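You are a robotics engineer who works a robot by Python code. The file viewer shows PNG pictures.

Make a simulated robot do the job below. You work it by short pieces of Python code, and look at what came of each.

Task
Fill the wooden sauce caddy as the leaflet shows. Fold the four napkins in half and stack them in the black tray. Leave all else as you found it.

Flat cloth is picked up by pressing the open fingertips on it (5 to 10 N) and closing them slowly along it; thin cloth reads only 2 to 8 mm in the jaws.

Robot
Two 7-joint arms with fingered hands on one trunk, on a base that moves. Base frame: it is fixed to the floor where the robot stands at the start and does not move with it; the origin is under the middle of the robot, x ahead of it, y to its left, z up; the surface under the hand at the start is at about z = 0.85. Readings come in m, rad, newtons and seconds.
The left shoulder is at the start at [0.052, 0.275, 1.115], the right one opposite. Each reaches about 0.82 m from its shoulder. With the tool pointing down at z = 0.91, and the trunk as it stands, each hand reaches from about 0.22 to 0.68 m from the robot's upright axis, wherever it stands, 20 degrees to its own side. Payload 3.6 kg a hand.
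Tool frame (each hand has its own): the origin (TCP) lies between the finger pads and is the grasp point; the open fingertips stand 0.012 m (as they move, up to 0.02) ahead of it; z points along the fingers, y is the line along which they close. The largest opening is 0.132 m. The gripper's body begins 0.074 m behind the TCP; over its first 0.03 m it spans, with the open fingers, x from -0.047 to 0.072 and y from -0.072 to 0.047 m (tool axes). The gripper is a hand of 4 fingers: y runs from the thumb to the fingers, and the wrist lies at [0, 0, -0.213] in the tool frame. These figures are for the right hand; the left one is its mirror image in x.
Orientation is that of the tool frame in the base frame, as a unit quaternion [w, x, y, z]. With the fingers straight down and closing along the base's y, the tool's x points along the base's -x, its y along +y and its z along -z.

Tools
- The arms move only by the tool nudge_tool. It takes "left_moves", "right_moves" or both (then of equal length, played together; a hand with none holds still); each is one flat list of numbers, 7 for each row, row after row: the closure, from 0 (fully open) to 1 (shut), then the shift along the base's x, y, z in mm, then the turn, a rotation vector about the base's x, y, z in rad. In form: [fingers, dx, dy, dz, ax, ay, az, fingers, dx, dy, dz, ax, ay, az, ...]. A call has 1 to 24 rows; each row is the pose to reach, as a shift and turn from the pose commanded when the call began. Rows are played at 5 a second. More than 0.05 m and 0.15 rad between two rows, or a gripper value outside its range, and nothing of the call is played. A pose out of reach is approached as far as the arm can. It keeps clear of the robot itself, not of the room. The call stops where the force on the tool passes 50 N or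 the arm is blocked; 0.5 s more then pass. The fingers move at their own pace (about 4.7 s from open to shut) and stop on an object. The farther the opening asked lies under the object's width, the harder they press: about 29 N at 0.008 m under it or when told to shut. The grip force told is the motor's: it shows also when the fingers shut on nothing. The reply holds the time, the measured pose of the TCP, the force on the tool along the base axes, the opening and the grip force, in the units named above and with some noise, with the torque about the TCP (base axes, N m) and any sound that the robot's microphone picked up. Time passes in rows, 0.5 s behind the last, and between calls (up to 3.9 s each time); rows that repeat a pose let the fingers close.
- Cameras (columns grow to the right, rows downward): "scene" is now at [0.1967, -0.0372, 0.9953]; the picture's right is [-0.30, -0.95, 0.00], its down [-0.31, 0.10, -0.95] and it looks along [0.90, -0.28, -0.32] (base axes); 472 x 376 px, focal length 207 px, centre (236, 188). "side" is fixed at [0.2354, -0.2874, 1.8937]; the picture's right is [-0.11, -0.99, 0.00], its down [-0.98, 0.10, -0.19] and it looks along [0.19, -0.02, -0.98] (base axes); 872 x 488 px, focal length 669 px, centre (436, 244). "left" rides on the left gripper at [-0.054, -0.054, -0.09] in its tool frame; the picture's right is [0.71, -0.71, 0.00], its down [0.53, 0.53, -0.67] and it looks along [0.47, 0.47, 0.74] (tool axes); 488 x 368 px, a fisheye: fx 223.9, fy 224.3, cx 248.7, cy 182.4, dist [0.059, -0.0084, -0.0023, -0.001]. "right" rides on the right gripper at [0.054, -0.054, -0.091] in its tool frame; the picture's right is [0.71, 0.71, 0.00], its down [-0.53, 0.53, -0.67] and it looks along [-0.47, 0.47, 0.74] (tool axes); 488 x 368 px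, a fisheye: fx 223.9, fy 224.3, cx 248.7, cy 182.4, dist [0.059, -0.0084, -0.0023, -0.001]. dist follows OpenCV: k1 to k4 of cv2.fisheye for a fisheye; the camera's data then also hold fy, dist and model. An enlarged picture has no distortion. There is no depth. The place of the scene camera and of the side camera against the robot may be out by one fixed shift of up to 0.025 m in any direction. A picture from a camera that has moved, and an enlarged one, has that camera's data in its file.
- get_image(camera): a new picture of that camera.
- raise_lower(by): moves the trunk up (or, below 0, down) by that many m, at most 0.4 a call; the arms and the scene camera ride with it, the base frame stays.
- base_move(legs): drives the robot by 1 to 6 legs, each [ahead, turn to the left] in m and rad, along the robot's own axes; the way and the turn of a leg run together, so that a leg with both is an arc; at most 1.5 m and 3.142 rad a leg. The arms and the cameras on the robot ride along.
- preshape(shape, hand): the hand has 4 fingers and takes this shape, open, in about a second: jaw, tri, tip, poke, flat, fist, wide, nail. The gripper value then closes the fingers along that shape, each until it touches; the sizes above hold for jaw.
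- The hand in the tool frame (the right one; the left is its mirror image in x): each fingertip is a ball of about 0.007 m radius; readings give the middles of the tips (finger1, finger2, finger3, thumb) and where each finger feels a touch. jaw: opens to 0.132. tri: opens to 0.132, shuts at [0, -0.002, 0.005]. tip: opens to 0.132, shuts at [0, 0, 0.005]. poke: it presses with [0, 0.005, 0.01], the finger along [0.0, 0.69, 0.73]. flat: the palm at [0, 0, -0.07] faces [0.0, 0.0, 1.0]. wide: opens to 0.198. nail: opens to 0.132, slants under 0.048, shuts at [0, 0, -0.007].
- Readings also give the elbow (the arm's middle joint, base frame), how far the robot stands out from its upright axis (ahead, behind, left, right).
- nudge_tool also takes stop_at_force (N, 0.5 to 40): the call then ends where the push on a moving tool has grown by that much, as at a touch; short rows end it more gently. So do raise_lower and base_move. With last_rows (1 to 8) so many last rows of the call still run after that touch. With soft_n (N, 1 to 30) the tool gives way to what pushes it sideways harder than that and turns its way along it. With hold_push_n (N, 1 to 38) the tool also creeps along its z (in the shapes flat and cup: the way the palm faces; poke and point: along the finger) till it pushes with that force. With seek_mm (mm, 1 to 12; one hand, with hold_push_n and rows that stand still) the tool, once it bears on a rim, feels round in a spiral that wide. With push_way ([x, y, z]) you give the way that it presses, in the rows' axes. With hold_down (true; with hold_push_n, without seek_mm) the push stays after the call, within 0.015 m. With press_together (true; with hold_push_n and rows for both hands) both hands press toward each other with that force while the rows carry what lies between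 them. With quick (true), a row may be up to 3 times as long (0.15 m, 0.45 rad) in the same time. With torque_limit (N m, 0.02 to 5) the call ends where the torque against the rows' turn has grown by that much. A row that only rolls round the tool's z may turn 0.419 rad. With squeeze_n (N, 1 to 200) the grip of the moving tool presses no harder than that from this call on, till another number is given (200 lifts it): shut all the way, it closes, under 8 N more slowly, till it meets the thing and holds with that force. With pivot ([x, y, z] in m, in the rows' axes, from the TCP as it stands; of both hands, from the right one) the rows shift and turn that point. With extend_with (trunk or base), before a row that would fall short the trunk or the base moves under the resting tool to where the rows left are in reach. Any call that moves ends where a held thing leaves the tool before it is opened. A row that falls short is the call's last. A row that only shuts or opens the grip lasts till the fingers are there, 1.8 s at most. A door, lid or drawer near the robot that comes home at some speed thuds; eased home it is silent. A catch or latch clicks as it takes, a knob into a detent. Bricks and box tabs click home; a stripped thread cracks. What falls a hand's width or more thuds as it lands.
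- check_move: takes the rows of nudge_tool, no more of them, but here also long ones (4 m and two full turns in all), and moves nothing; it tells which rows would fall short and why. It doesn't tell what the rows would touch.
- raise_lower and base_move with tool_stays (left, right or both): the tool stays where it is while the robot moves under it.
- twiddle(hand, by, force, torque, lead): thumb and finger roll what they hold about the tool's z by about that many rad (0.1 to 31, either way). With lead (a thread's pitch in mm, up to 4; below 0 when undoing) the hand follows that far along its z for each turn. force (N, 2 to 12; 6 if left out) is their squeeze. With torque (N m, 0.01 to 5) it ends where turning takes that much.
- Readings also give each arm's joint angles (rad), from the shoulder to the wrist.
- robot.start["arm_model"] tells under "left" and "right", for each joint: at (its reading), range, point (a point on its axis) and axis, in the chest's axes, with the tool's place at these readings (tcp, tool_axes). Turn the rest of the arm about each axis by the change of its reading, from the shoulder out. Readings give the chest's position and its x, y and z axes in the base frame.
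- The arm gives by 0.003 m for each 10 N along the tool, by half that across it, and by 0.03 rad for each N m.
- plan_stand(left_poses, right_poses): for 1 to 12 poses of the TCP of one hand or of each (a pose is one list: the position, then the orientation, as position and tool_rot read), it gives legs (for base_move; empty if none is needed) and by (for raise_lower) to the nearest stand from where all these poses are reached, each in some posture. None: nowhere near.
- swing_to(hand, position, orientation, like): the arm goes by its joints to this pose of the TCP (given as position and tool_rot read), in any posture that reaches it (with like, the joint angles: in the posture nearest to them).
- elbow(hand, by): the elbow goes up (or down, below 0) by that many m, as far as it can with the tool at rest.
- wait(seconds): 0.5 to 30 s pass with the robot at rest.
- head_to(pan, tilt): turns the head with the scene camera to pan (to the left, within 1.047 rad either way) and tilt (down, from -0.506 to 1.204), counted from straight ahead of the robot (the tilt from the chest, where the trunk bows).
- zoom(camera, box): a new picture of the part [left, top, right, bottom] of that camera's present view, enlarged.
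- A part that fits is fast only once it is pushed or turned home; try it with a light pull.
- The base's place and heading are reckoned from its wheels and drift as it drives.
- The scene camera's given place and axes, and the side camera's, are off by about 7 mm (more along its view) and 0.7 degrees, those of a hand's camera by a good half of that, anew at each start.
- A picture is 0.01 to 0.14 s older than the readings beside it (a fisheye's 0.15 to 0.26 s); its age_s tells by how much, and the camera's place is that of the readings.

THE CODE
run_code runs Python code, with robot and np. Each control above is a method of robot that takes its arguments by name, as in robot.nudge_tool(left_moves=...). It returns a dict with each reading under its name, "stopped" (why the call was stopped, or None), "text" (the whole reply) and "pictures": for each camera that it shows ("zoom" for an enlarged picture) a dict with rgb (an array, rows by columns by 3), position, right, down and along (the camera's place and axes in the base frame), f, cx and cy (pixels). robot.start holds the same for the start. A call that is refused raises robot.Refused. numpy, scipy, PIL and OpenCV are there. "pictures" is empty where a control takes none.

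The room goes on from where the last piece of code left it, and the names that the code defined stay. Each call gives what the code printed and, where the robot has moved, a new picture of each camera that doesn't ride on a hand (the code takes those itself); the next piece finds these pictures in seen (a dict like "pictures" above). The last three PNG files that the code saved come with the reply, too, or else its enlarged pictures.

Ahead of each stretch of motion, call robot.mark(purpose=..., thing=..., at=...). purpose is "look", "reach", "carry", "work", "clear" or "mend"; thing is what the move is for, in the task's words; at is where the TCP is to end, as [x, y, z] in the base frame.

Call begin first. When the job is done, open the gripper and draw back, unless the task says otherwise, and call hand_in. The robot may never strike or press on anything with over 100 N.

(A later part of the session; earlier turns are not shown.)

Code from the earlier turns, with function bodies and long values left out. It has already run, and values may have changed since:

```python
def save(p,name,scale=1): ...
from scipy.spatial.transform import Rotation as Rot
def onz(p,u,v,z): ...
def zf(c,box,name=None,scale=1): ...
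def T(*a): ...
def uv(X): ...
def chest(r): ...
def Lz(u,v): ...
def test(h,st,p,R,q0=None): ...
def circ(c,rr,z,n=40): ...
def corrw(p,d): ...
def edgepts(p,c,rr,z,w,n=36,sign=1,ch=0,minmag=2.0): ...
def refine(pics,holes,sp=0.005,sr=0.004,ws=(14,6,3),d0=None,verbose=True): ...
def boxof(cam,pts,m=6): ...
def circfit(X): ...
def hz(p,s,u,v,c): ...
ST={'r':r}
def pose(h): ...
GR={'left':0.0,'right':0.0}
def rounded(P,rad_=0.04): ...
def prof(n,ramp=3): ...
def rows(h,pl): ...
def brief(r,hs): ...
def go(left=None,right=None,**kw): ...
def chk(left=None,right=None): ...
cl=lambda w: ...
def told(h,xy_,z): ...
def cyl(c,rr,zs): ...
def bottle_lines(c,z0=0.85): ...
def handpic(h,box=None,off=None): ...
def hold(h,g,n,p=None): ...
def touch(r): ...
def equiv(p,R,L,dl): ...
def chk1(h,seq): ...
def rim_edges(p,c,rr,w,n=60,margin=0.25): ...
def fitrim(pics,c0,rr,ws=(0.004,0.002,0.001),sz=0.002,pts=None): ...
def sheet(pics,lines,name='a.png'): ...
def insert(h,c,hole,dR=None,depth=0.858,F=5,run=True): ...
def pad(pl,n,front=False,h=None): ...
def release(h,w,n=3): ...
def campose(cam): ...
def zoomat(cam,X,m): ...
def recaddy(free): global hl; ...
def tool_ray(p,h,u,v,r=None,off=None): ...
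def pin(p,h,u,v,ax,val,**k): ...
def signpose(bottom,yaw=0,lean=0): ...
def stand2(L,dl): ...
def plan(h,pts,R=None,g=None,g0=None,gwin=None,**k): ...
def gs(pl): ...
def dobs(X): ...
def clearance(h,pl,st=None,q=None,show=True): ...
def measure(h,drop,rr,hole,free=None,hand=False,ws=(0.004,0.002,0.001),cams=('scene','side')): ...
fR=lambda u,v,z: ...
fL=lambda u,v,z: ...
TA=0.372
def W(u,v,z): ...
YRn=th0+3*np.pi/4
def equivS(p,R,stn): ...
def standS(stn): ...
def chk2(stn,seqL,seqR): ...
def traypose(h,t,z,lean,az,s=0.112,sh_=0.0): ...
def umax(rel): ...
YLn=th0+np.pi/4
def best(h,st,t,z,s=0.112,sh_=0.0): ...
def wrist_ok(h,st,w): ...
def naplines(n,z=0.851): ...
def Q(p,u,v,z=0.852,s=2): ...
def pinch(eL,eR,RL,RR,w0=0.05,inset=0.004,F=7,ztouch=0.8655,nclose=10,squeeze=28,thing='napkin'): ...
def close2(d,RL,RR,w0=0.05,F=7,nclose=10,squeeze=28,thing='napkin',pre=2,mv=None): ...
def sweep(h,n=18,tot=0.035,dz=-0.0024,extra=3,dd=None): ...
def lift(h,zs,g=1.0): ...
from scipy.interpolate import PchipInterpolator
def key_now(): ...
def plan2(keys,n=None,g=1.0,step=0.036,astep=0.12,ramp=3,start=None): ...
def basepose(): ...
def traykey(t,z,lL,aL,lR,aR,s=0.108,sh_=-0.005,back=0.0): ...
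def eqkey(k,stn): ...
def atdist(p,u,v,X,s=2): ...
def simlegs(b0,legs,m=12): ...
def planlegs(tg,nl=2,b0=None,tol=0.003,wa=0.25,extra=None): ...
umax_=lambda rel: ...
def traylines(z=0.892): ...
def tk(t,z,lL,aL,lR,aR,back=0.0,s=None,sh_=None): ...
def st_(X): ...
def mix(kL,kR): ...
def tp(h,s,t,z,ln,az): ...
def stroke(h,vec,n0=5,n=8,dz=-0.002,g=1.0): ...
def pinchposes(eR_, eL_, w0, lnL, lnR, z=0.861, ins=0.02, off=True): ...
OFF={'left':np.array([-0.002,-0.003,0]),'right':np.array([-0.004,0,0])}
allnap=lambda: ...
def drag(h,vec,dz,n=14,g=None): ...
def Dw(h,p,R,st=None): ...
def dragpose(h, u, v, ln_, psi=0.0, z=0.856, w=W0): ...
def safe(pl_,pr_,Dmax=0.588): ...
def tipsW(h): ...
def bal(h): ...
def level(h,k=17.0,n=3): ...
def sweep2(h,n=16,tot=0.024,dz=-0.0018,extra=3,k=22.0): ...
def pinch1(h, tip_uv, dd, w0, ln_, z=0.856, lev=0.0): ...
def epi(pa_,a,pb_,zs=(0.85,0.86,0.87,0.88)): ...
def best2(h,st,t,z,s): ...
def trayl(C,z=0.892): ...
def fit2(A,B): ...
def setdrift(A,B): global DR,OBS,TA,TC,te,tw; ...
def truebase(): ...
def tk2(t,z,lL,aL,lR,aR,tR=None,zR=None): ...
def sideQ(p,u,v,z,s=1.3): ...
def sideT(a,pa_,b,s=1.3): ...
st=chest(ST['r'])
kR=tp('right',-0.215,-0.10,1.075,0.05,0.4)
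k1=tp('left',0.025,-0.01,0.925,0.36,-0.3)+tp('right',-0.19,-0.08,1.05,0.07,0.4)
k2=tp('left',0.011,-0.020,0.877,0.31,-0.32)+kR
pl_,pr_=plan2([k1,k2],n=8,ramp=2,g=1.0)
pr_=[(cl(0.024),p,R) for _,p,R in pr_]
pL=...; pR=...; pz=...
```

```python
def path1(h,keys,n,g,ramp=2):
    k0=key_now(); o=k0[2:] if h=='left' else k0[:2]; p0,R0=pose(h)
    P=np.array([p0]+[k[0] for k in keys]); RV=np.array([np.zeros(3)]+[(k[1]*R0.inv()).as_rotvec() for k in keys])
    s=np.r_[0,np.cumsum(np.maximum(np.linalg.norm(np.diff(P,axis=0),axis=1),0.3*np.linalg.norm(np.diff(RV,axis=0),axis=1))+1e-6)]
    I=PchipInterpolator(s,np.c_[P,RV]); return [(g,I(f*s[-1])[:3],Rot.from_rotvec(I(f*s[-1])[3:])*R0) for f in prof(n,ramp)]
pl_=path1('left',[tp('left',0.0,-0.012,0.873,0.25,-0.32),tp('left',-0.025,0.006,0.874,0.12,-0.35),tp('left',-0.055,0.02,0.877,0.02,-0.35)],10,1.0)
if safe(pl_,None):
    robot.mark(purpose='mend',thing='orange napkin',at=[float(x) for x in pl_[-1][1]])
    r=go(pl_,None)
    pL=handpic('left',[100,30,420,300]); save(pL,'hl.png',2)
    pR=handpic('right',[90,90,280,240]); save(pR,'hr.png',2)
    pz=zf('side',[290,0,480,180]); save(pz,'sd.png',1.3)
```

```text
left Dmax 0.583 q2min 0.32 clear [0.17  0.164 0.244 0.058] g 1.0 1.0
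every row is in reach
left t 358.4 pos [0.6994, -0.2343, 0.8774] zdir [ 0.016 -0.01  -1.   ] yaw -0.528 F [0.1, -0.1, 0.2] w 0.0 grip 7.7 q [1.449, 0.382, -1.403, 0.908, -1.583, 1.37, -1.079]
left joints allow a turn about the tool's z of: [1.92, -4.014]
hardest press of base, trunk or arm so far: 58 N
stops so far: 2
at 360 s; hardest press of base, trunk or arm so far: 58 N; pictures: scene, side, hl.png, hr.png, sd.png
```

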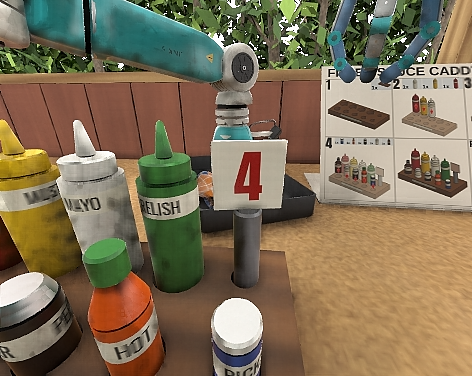

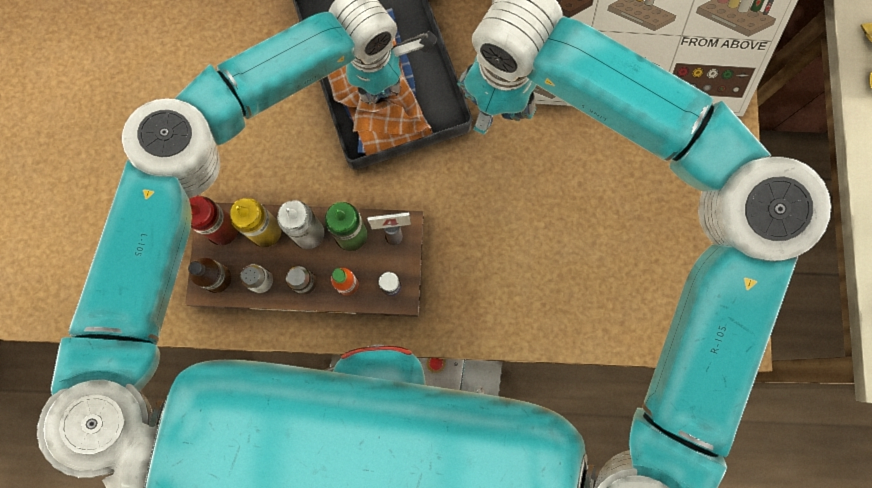

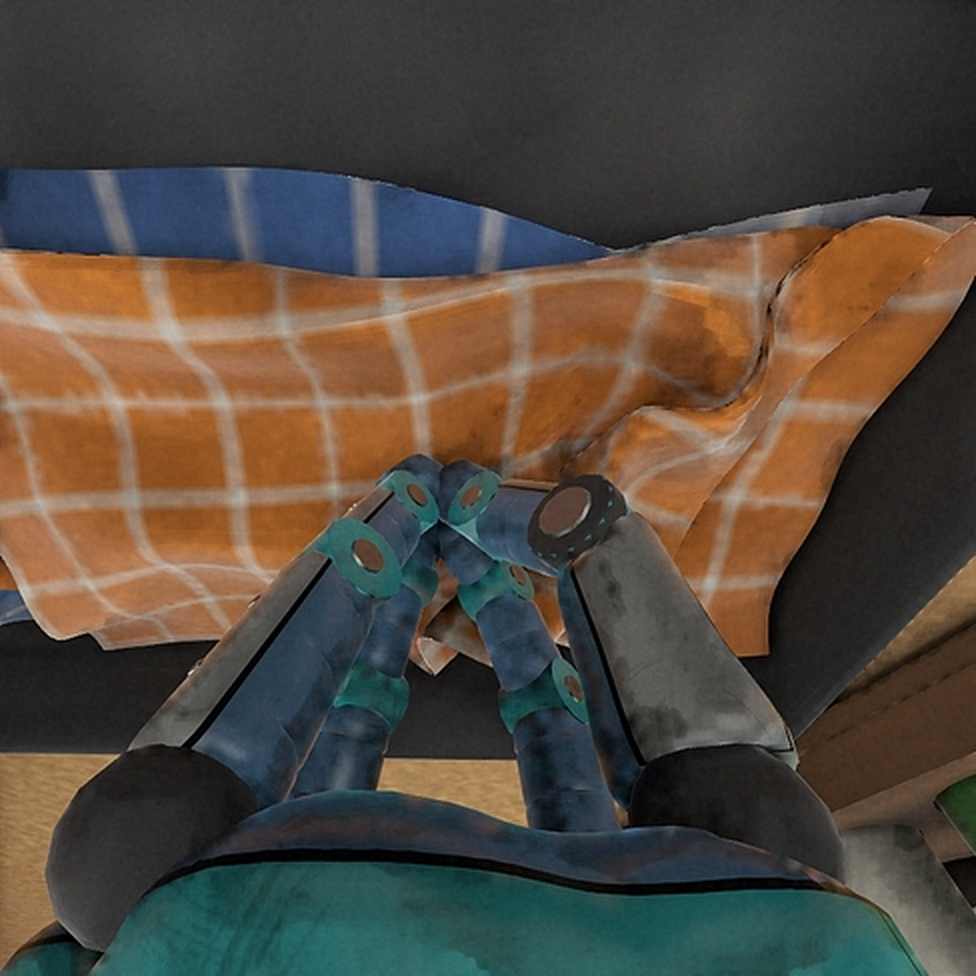

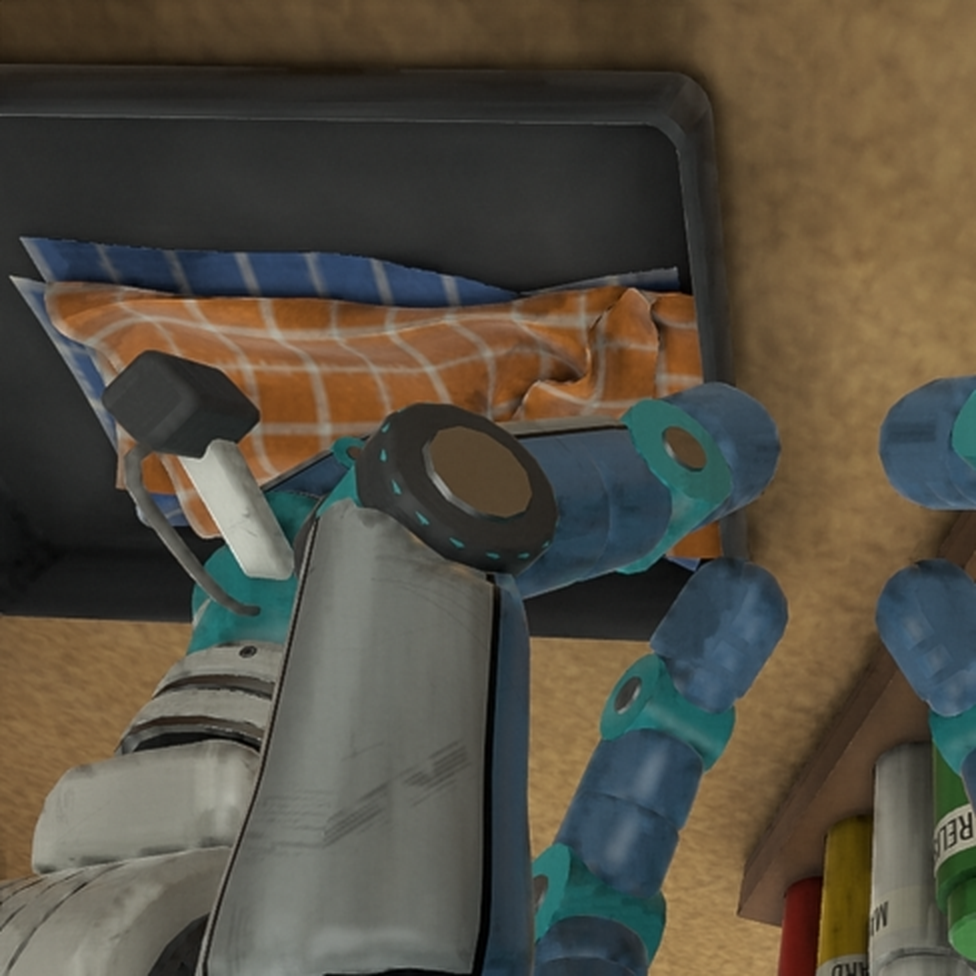

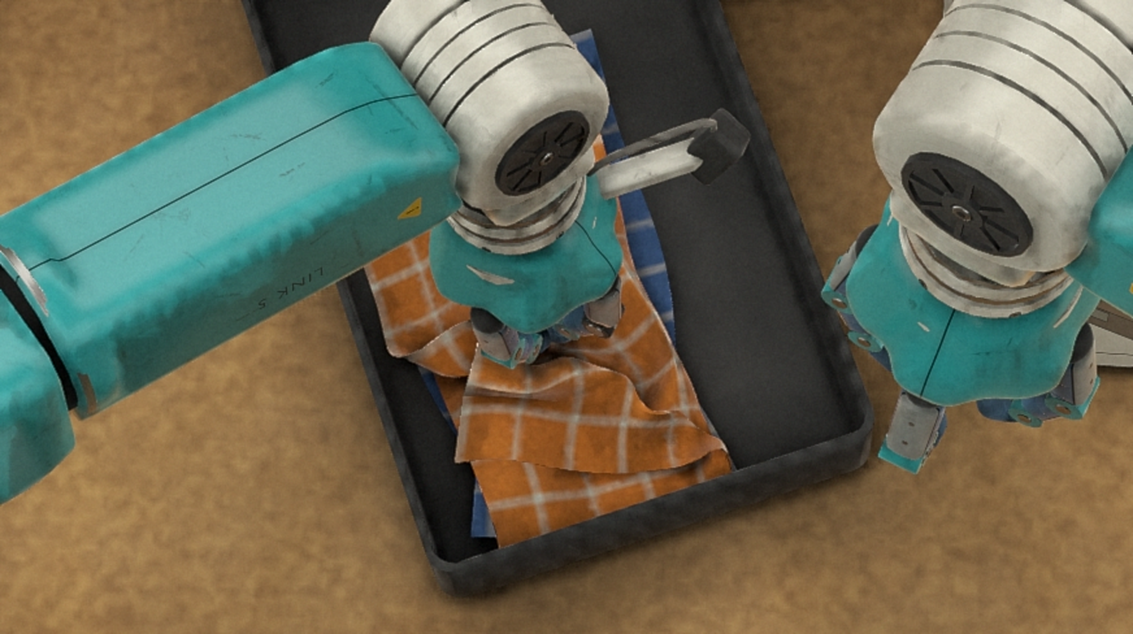

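```python
pl_=path1('left',[tp('left',-0.048,0.02,0.90,0.02,-0.35),tp('left',-0.045,0.028,0.945,0.04,-0.35)],7,cl(0.045))
if safe(pl_,None):
    robot.mark(purpose='mend',thing='orange napkin',at=[float(x) for x in pl_[-1][1]])
    r=go(pl_,None)
    pL=handpic('left',[70,30,400,280]); save(pL,'hl.png',2)
    pR=handpic('right',[90,90,280,240]); save(pR,'hr.png',2)
    pz=zf('side',[290,0,480,180]); save(pz,'sd.png',1.3)
```

```text
left Dmax 0.569 q2min 0.38 clear [0.173 0.166 0.245 0.066] g 0.66 0.66
every row is in reach
left t 364.3 pos [0.7073, -0.2243, 0.9449] zdir [ 0.035 -0.018 -0.999] yaw -0.52 F [-0.2, -0.2, 0.1] w 0.0448 grip 0.1 q [1.534, 0.473, -1.363, 0.995, -1.543, 1.452, -1.056]
left joints allow a turn about the tool's z of: [1.92, -4.014]
hardest press of base, trunk or arm so far: 58 N
stops so far: 2
at 364 s; hardest press of base, trunk or arm so far: 58 N; pictures: scene, side, hl.png, hr.png, sd.png
```

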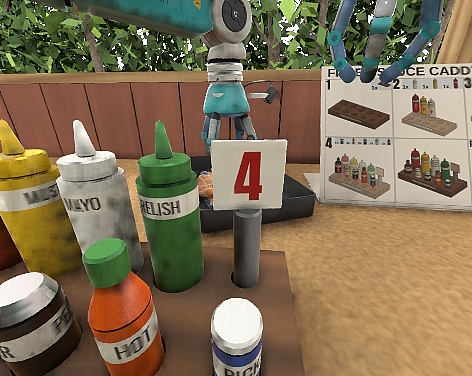

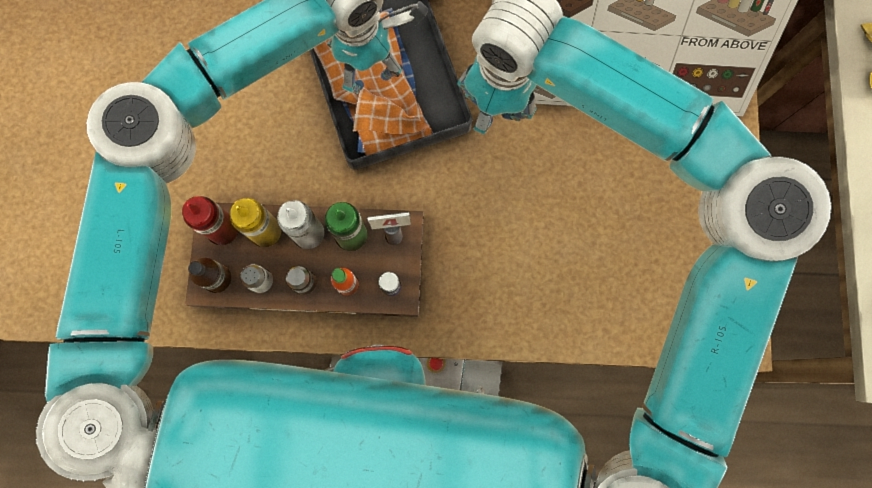

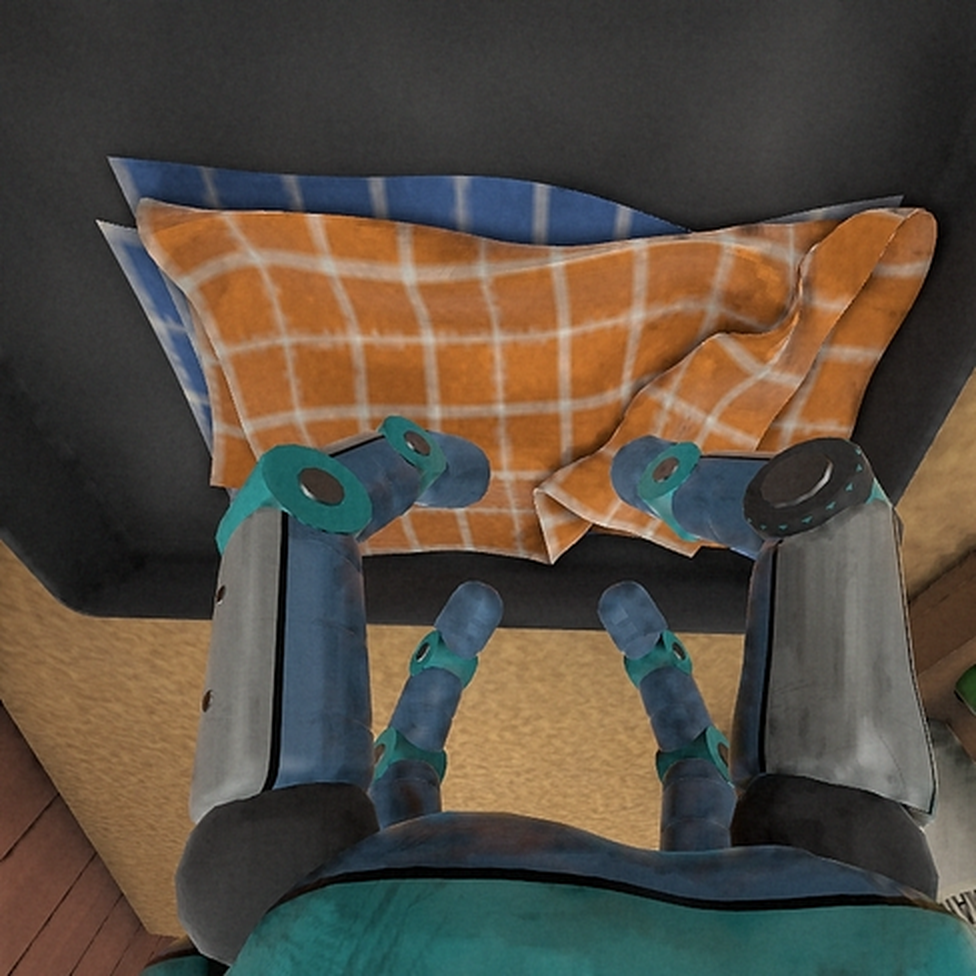

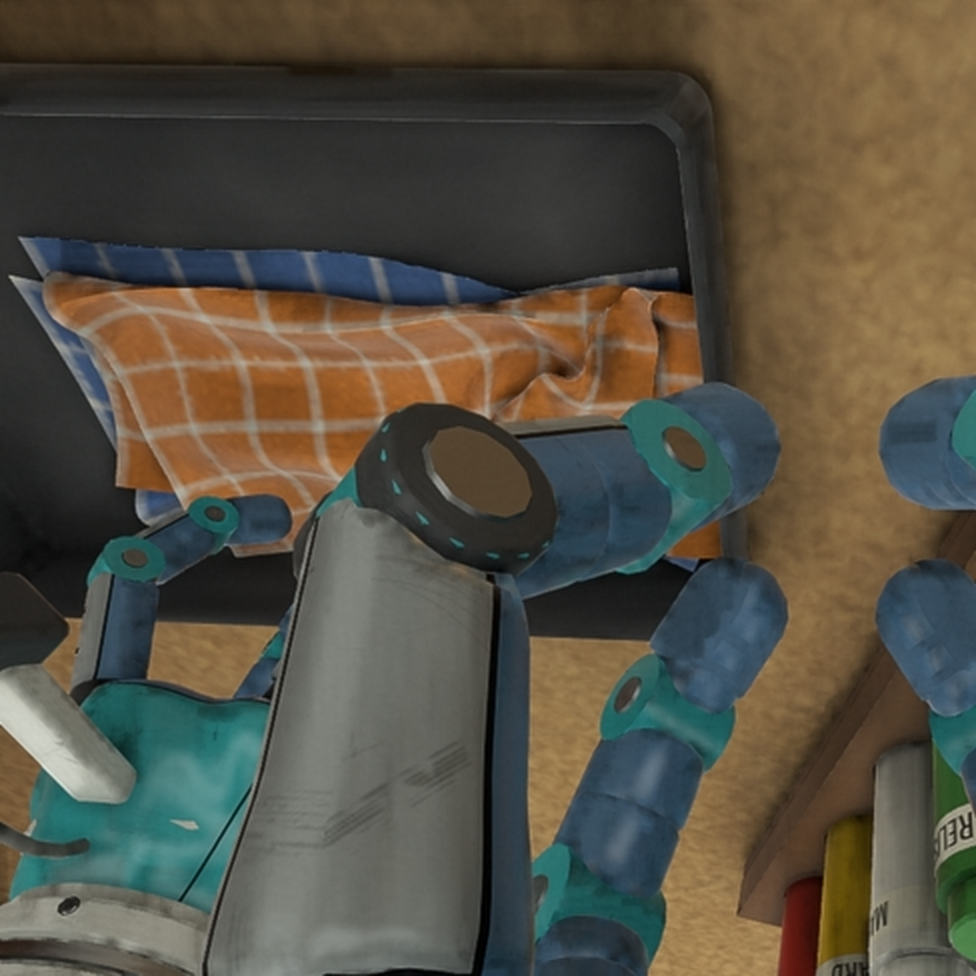

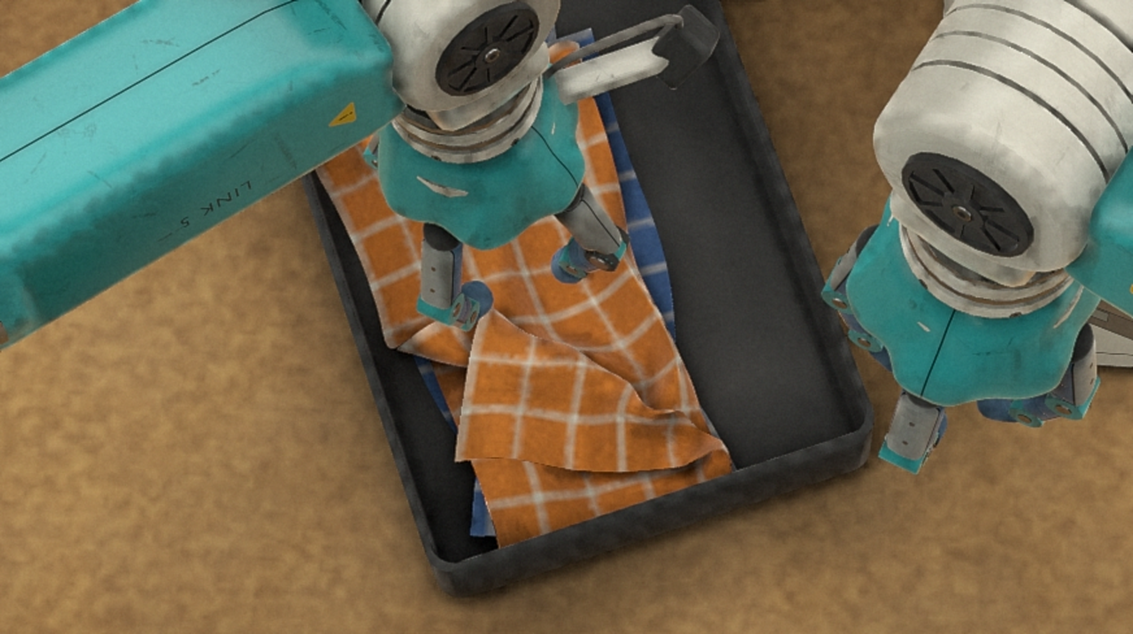

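```python
for nm,a,b in(('top corner',(455,460),(694,557)),('lip tip',(492,310),(535,489)),('lip line1',(533,337),(603,447)),('lip line2',(584,355),(652,375)),('lower fold hem',(388,348),(553,563))): print(nm,sideT(a,pL,b))
for nm,a,b in(('far bottom',(211,485),(118,488)),('far fold',(140,205),(47,280)),('blue far top',(107,156),(19,237)),('blue near',(903,196),(677,268))):
    X,e=T((pL,2,*a),(pR,2,*b)); print(nm,st_(X),round(X[2],4),e)
print('far top',st_(onz(pR,232/2,556/2,0.858)),st_(onz(pR,205/2,540/2,0.865)),'near bottom',st_(onz(pR,722/2,557/2,0.868)))
p2=handpic('left',[120,130,330,200]); save(p2,'hl.png',2)
```

```text
top corner (array([-0.1069,  0.0797]), np.float64(0.87), np.float64(0.0015))
lip tip (array([-0.0379,  0.0469]), np.float64(0.872), np.float64(0.0098))
lip line1 (array([-0.0629,  0.0294]), np.float64(0.872), np.float64(0.0022))
lip line2 (array([-0.0783,  0.0064]), np.float64(0.865), np.float64(0.0021))
lower fold hem (array([-0.0453,  0.0906]), np.float64(0.862), np.float64(0.002))
far bottom [0.0961 0.0531] 0.8632 [1.6 1.6]
far fold [ 0.0741 -0.0369] 0.8633 [1.5 1.5]
blue far top [ 0.0848 -0.0477] 0.8532 [1.4 1.4]
blue near [-0.1473 -0.0405] 0.8522 [0.3 0.3]
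far top [0.0667 0.094 ] [0.0682 0.079 ] near bottom [-0.1553  0.0769]
at 364 s; hardest press of base, trunk or arm so far: 58 N; pictures: hl.png
```

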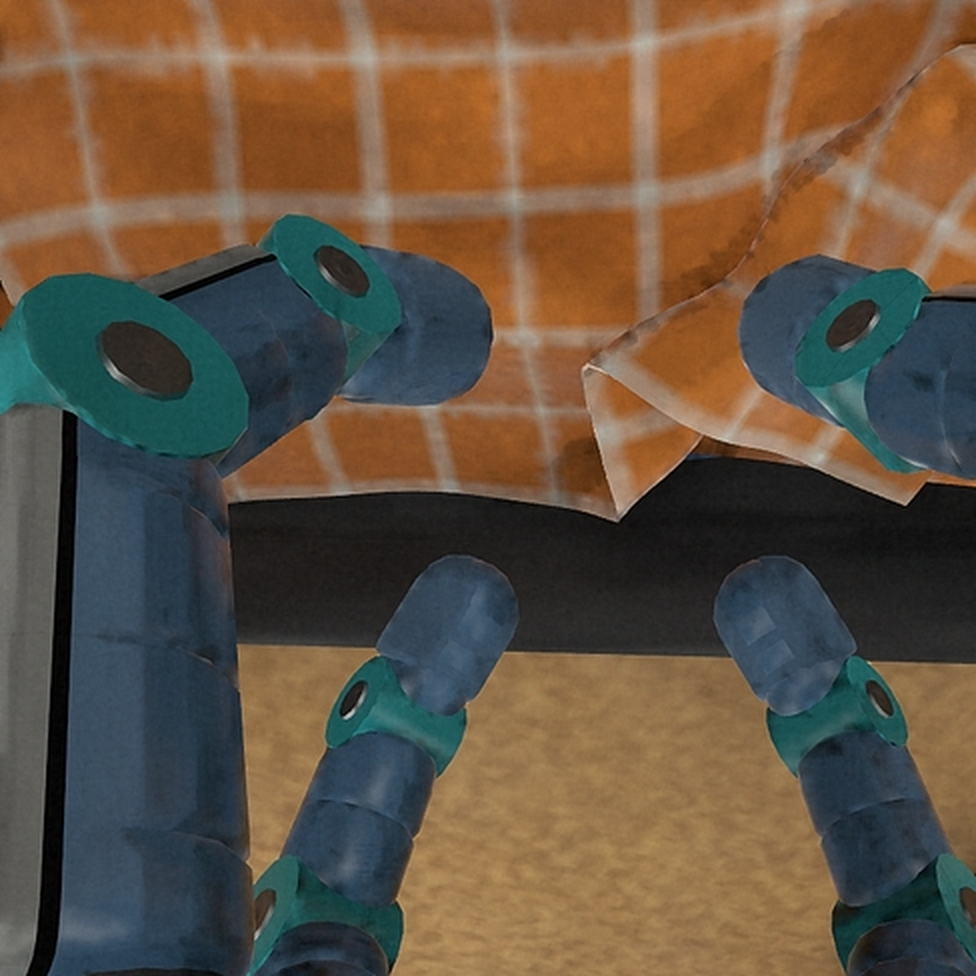

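```python
st=chest(ST['r']); print(best2('left',st,0.012,0.875,0.058),best2('left',st,-0.016,0.875,0.095))
pl_=path1('left',[tp('left',0.03,0.02,0.92,0.3,-0.25),tp('left',0.056,0.014,0.885,0.44,-0.25),tp('left',0.056,0.014,0.873,0.45,-0.25)],10,1.0)
if safe(pl_,None):
    robot.mark(purpose='mend',thing='orange napkin',at=[float(x) for x in pl_[-1][1]])
    r=go(pl_,None)
    pl_=path1('left',[tp('left',0.062,0.010,0.8705,0.48,-0.25),tp('left',0.094,-0.012,0.8705,0.66,-0.28)],8,1.0)
    q1=pl_[-1]; pl_+= [(cl(0.05),p,R) for _,p,R in plan('left',[tp('left',0.09,-0.015,0.925,0.66,-0.28)[0]],q1[2],g=1.0,n=4,ramp=1,start=(q1[1],q1[2]))]
    pl_[8]=(1.0,)+pl_[8][1:]
    if safe(pl_,None):
        r=go(pl_,None)
    pL=handpic('left',[170,90,488,300]); save(pL,'hl.png',2)
    pR=handpic('right',[70,90,270,240]); save(pR,'hr.png',2)
    pz=zf('side',[290,0,480,180]); save(pz,'sd.png',1.3)
```

```text
(0.4, -0.25) (0.68, -0.3)
left Dmax 0.571 q2min 0.46 clear [0.182 0.177 0.252 0.054] g 1.0 1.0
every row is in reach
left t 366.8 pos [0.808, -0.2119, 0.873] zdir [ 0.403 -0.167 -0.9  ] yaw -0.512 F [-0.8, -0.5, 0.0] w 0.0 grip 8.5 q [1.389, 0.466, -1.428, 0.883, -1.826, 0.948, -1.086]
left joints allow a turn about the tool's z of: [1.92, -4.189]
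hardest press of base, trunk or arm so far: 58 N
stops so far: 2
left Dmax 0.585 q2min 0.39 clear [0.187 0.254 0.292 0.036] g 1.0 0.62
every row is in reach
left t 369.7 pos [0.8484, -0.23, 0.9245] zdir [ 0.559 -0.242 -0.793] yaw -0.497 F [-0.6, -0.1, 0.0] w 0.0499 grip 0.0 q [1.436, 0.473, -1.421, 0.864, -1.92, 0.815, -1.025]
left joints allow a turn about the tool's z of: [1.92, -4.363]
hardest press of base, trunk or arm so far: 58 N
stops so far: 2
at 370 s; hardest press of base, trunk or arm so far: 58 N; pictures: scene, side, hl.png, hr.png, sd.png
```

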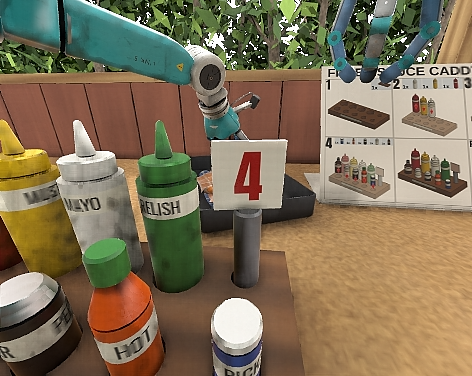

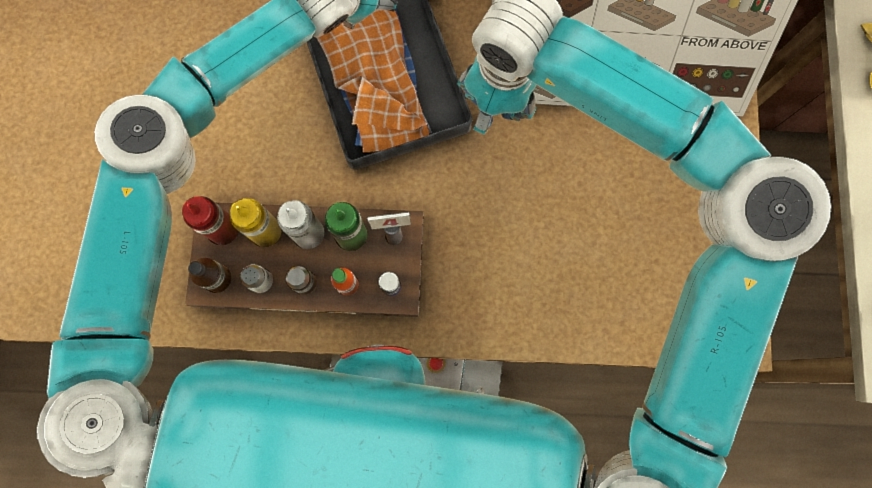

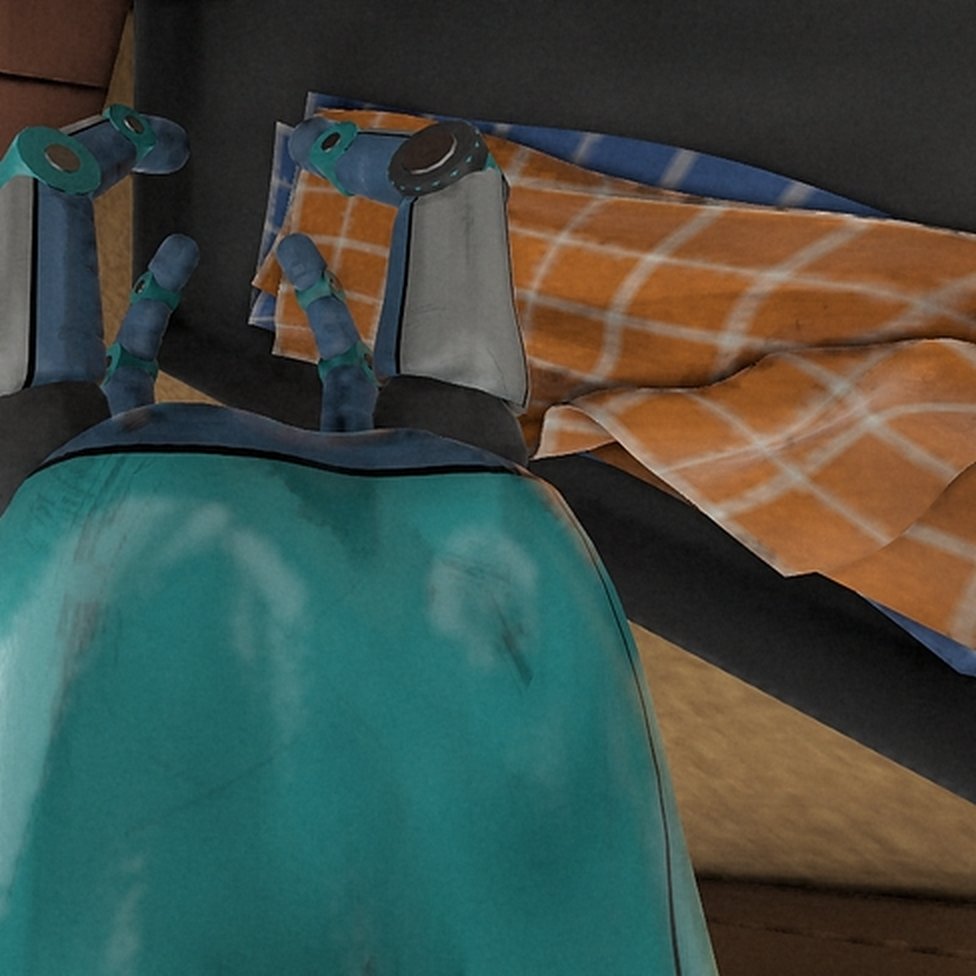

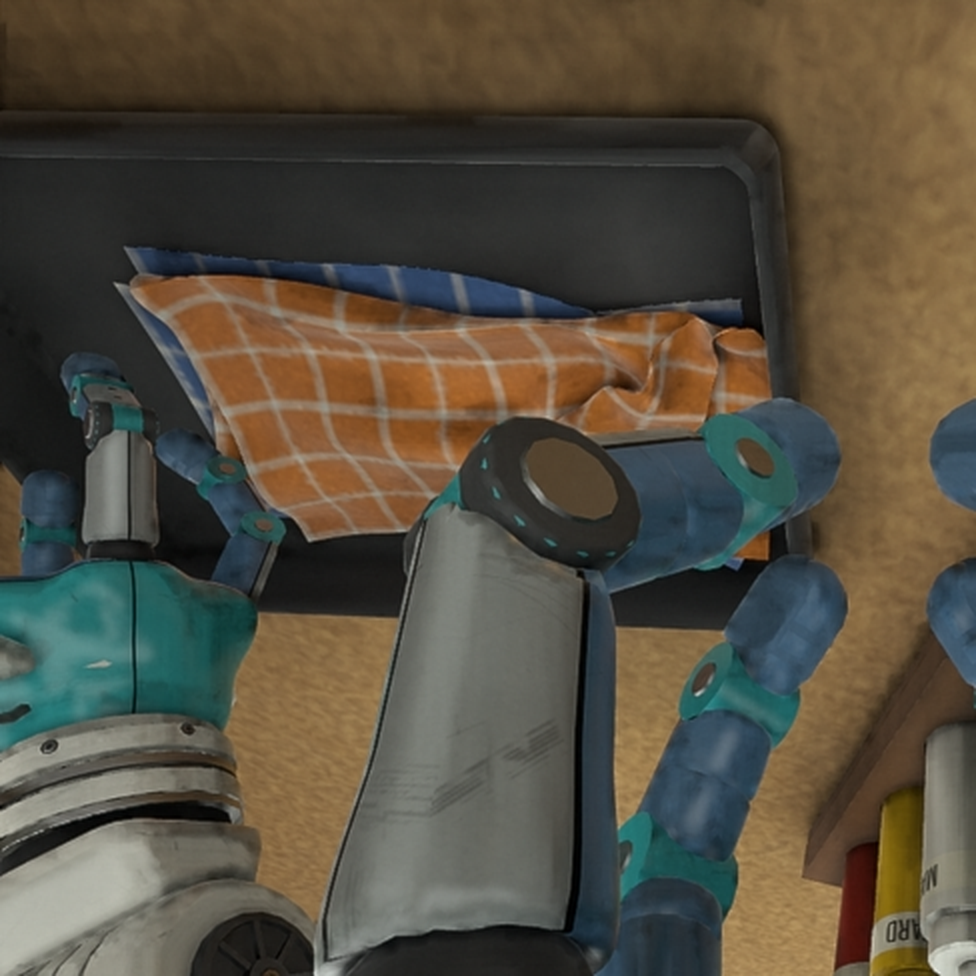

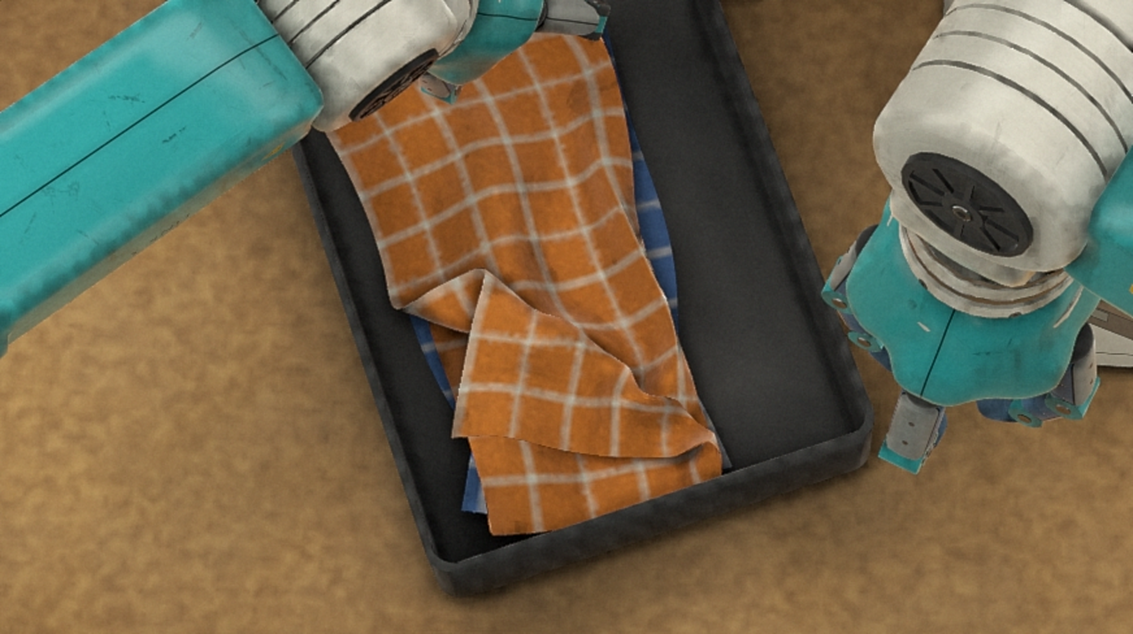

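```python
import inspect
pz=zf('side',[340,20,560,200],'a.png',1.3)
pl=handpic('left'); save(pl,'b.png',2)
pr=handpic('right'); save(pr,'c.png',2)
```

```text
at 370 s; hardest press of base, trunk or arm so far: 58 N; pictures: a.png, b.png, c.png
```

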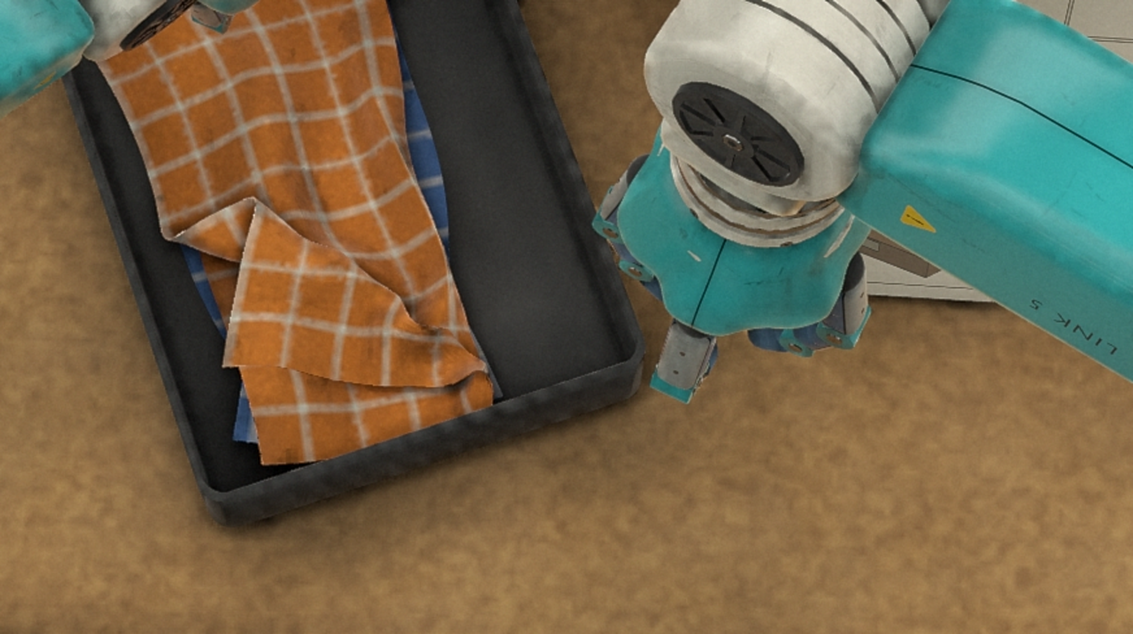

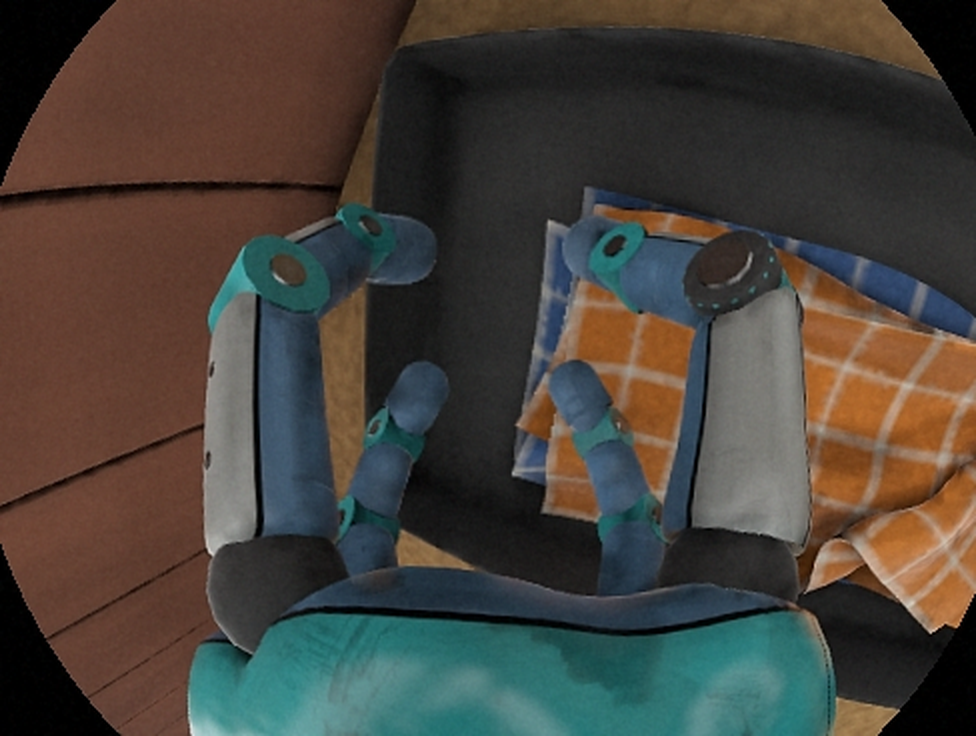

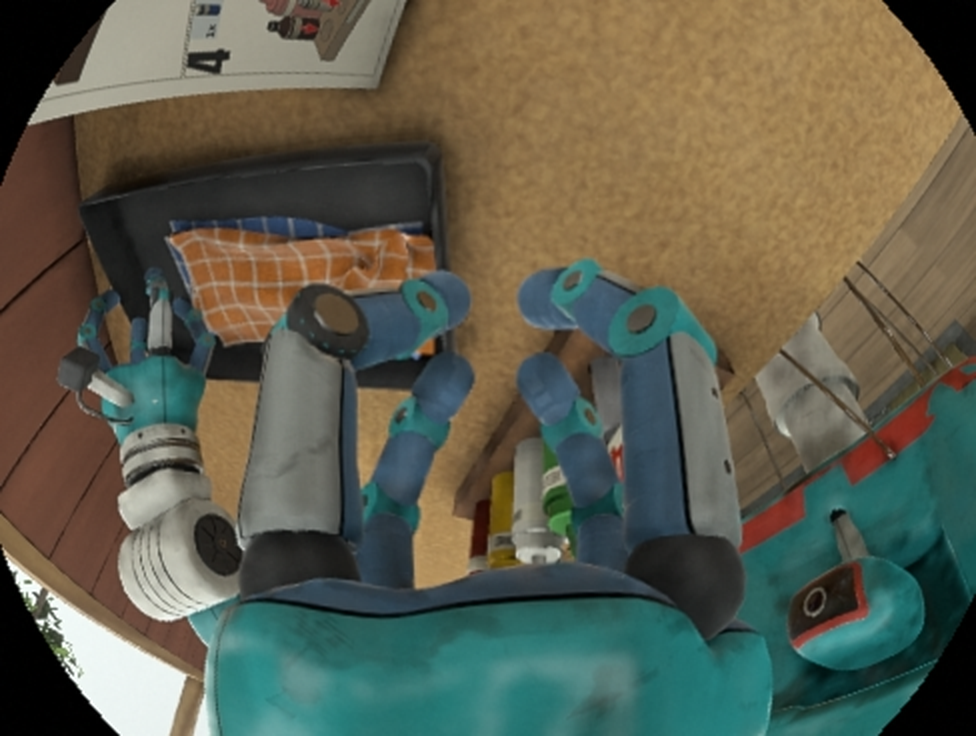

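```python
import linecache
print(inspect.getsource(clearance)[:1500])
for nm,a,z in(('top corner',(225,365),0.866),('lip tip',(250,200),0.876),('apex',(480,365),0.868),('lower fold hem',(165,235),0.865),('near bottom',(260,463),0.862),('near fold',(492,403),0.865),('flap edge mid',(360,383),0.866),('blue corner',(235,438),0.857),('tray NL',(212,500),0.89),('tray NR',(638,352),0.89)):
    print(nm,st_(W(*sideQ(pz,*a,z),0)))
st=chest(ST['r'])
for s,t in((-0.05,0.03),(-0.075,0.03),(-0.1,0.03),(0.06,0.0)): print('R',s,t,best2('right',st,t,0.875,s))
for s,t in((0.07,0.02),(0.06,0.0),(0.08,0.04),(-0.05,0.03),(-0.1,0.03)): print('L',s,t,best2('left',st,t,0.875,s))
print(OFF,YLn,YRn,TA,GR)
pL=handpic('left',[200,60,488,300]); save(pL,'hl.png',2)
pR=handpic('right',[70,90,270,240]); save(pR,'hr.png',2)
```

```text
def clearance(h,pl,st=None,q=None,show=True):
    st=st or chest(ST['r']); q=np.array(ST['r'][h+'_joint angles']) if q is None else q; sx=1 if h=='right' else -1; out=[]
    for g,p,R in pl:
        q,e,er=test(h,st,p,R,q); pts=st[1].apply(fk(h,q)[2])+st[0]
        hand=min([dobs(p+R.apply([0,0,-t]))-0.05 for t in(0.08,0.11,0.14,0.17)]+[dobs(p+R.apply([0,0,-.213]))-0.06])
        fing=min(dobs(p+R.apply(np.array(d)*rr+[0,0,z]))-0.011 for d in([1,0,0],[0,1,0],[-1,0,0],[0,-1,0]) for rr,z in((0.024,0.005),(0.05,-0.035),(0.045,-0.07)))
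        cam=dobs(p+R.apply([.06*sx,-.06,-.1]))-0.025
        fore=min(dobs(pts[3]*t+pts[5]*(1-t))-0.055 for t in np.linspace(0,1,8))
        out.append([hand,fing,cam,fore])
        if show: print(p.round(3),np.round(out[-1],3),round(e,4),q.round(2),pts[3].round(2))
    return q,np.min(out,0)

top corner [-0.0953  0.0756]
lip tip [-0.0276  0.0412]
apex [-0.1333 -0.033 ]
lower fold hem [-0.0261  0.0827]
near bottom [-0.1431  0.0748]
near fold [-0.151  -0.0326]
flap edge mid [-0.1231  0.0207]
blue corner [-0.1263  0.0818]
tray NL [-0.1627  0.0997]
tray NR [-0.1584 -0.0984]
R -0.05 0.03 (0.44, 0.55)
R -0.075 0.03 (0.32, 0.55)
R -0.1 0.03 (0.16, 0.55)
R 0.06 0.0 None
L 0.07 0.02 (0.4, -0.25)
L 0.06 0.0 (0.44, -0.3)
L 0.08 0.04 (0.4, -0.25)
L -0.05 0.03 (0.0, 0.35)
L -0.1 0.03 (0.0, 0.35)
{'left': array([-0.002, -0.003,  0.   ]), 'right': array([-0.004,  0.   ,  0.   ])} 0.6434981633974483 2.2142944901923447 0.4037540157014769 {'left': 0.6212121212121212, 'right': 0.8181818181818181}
at 370 s; hardest press of base, trunk or arm so far: 58 N; pictures: hl.png, hr.png
```

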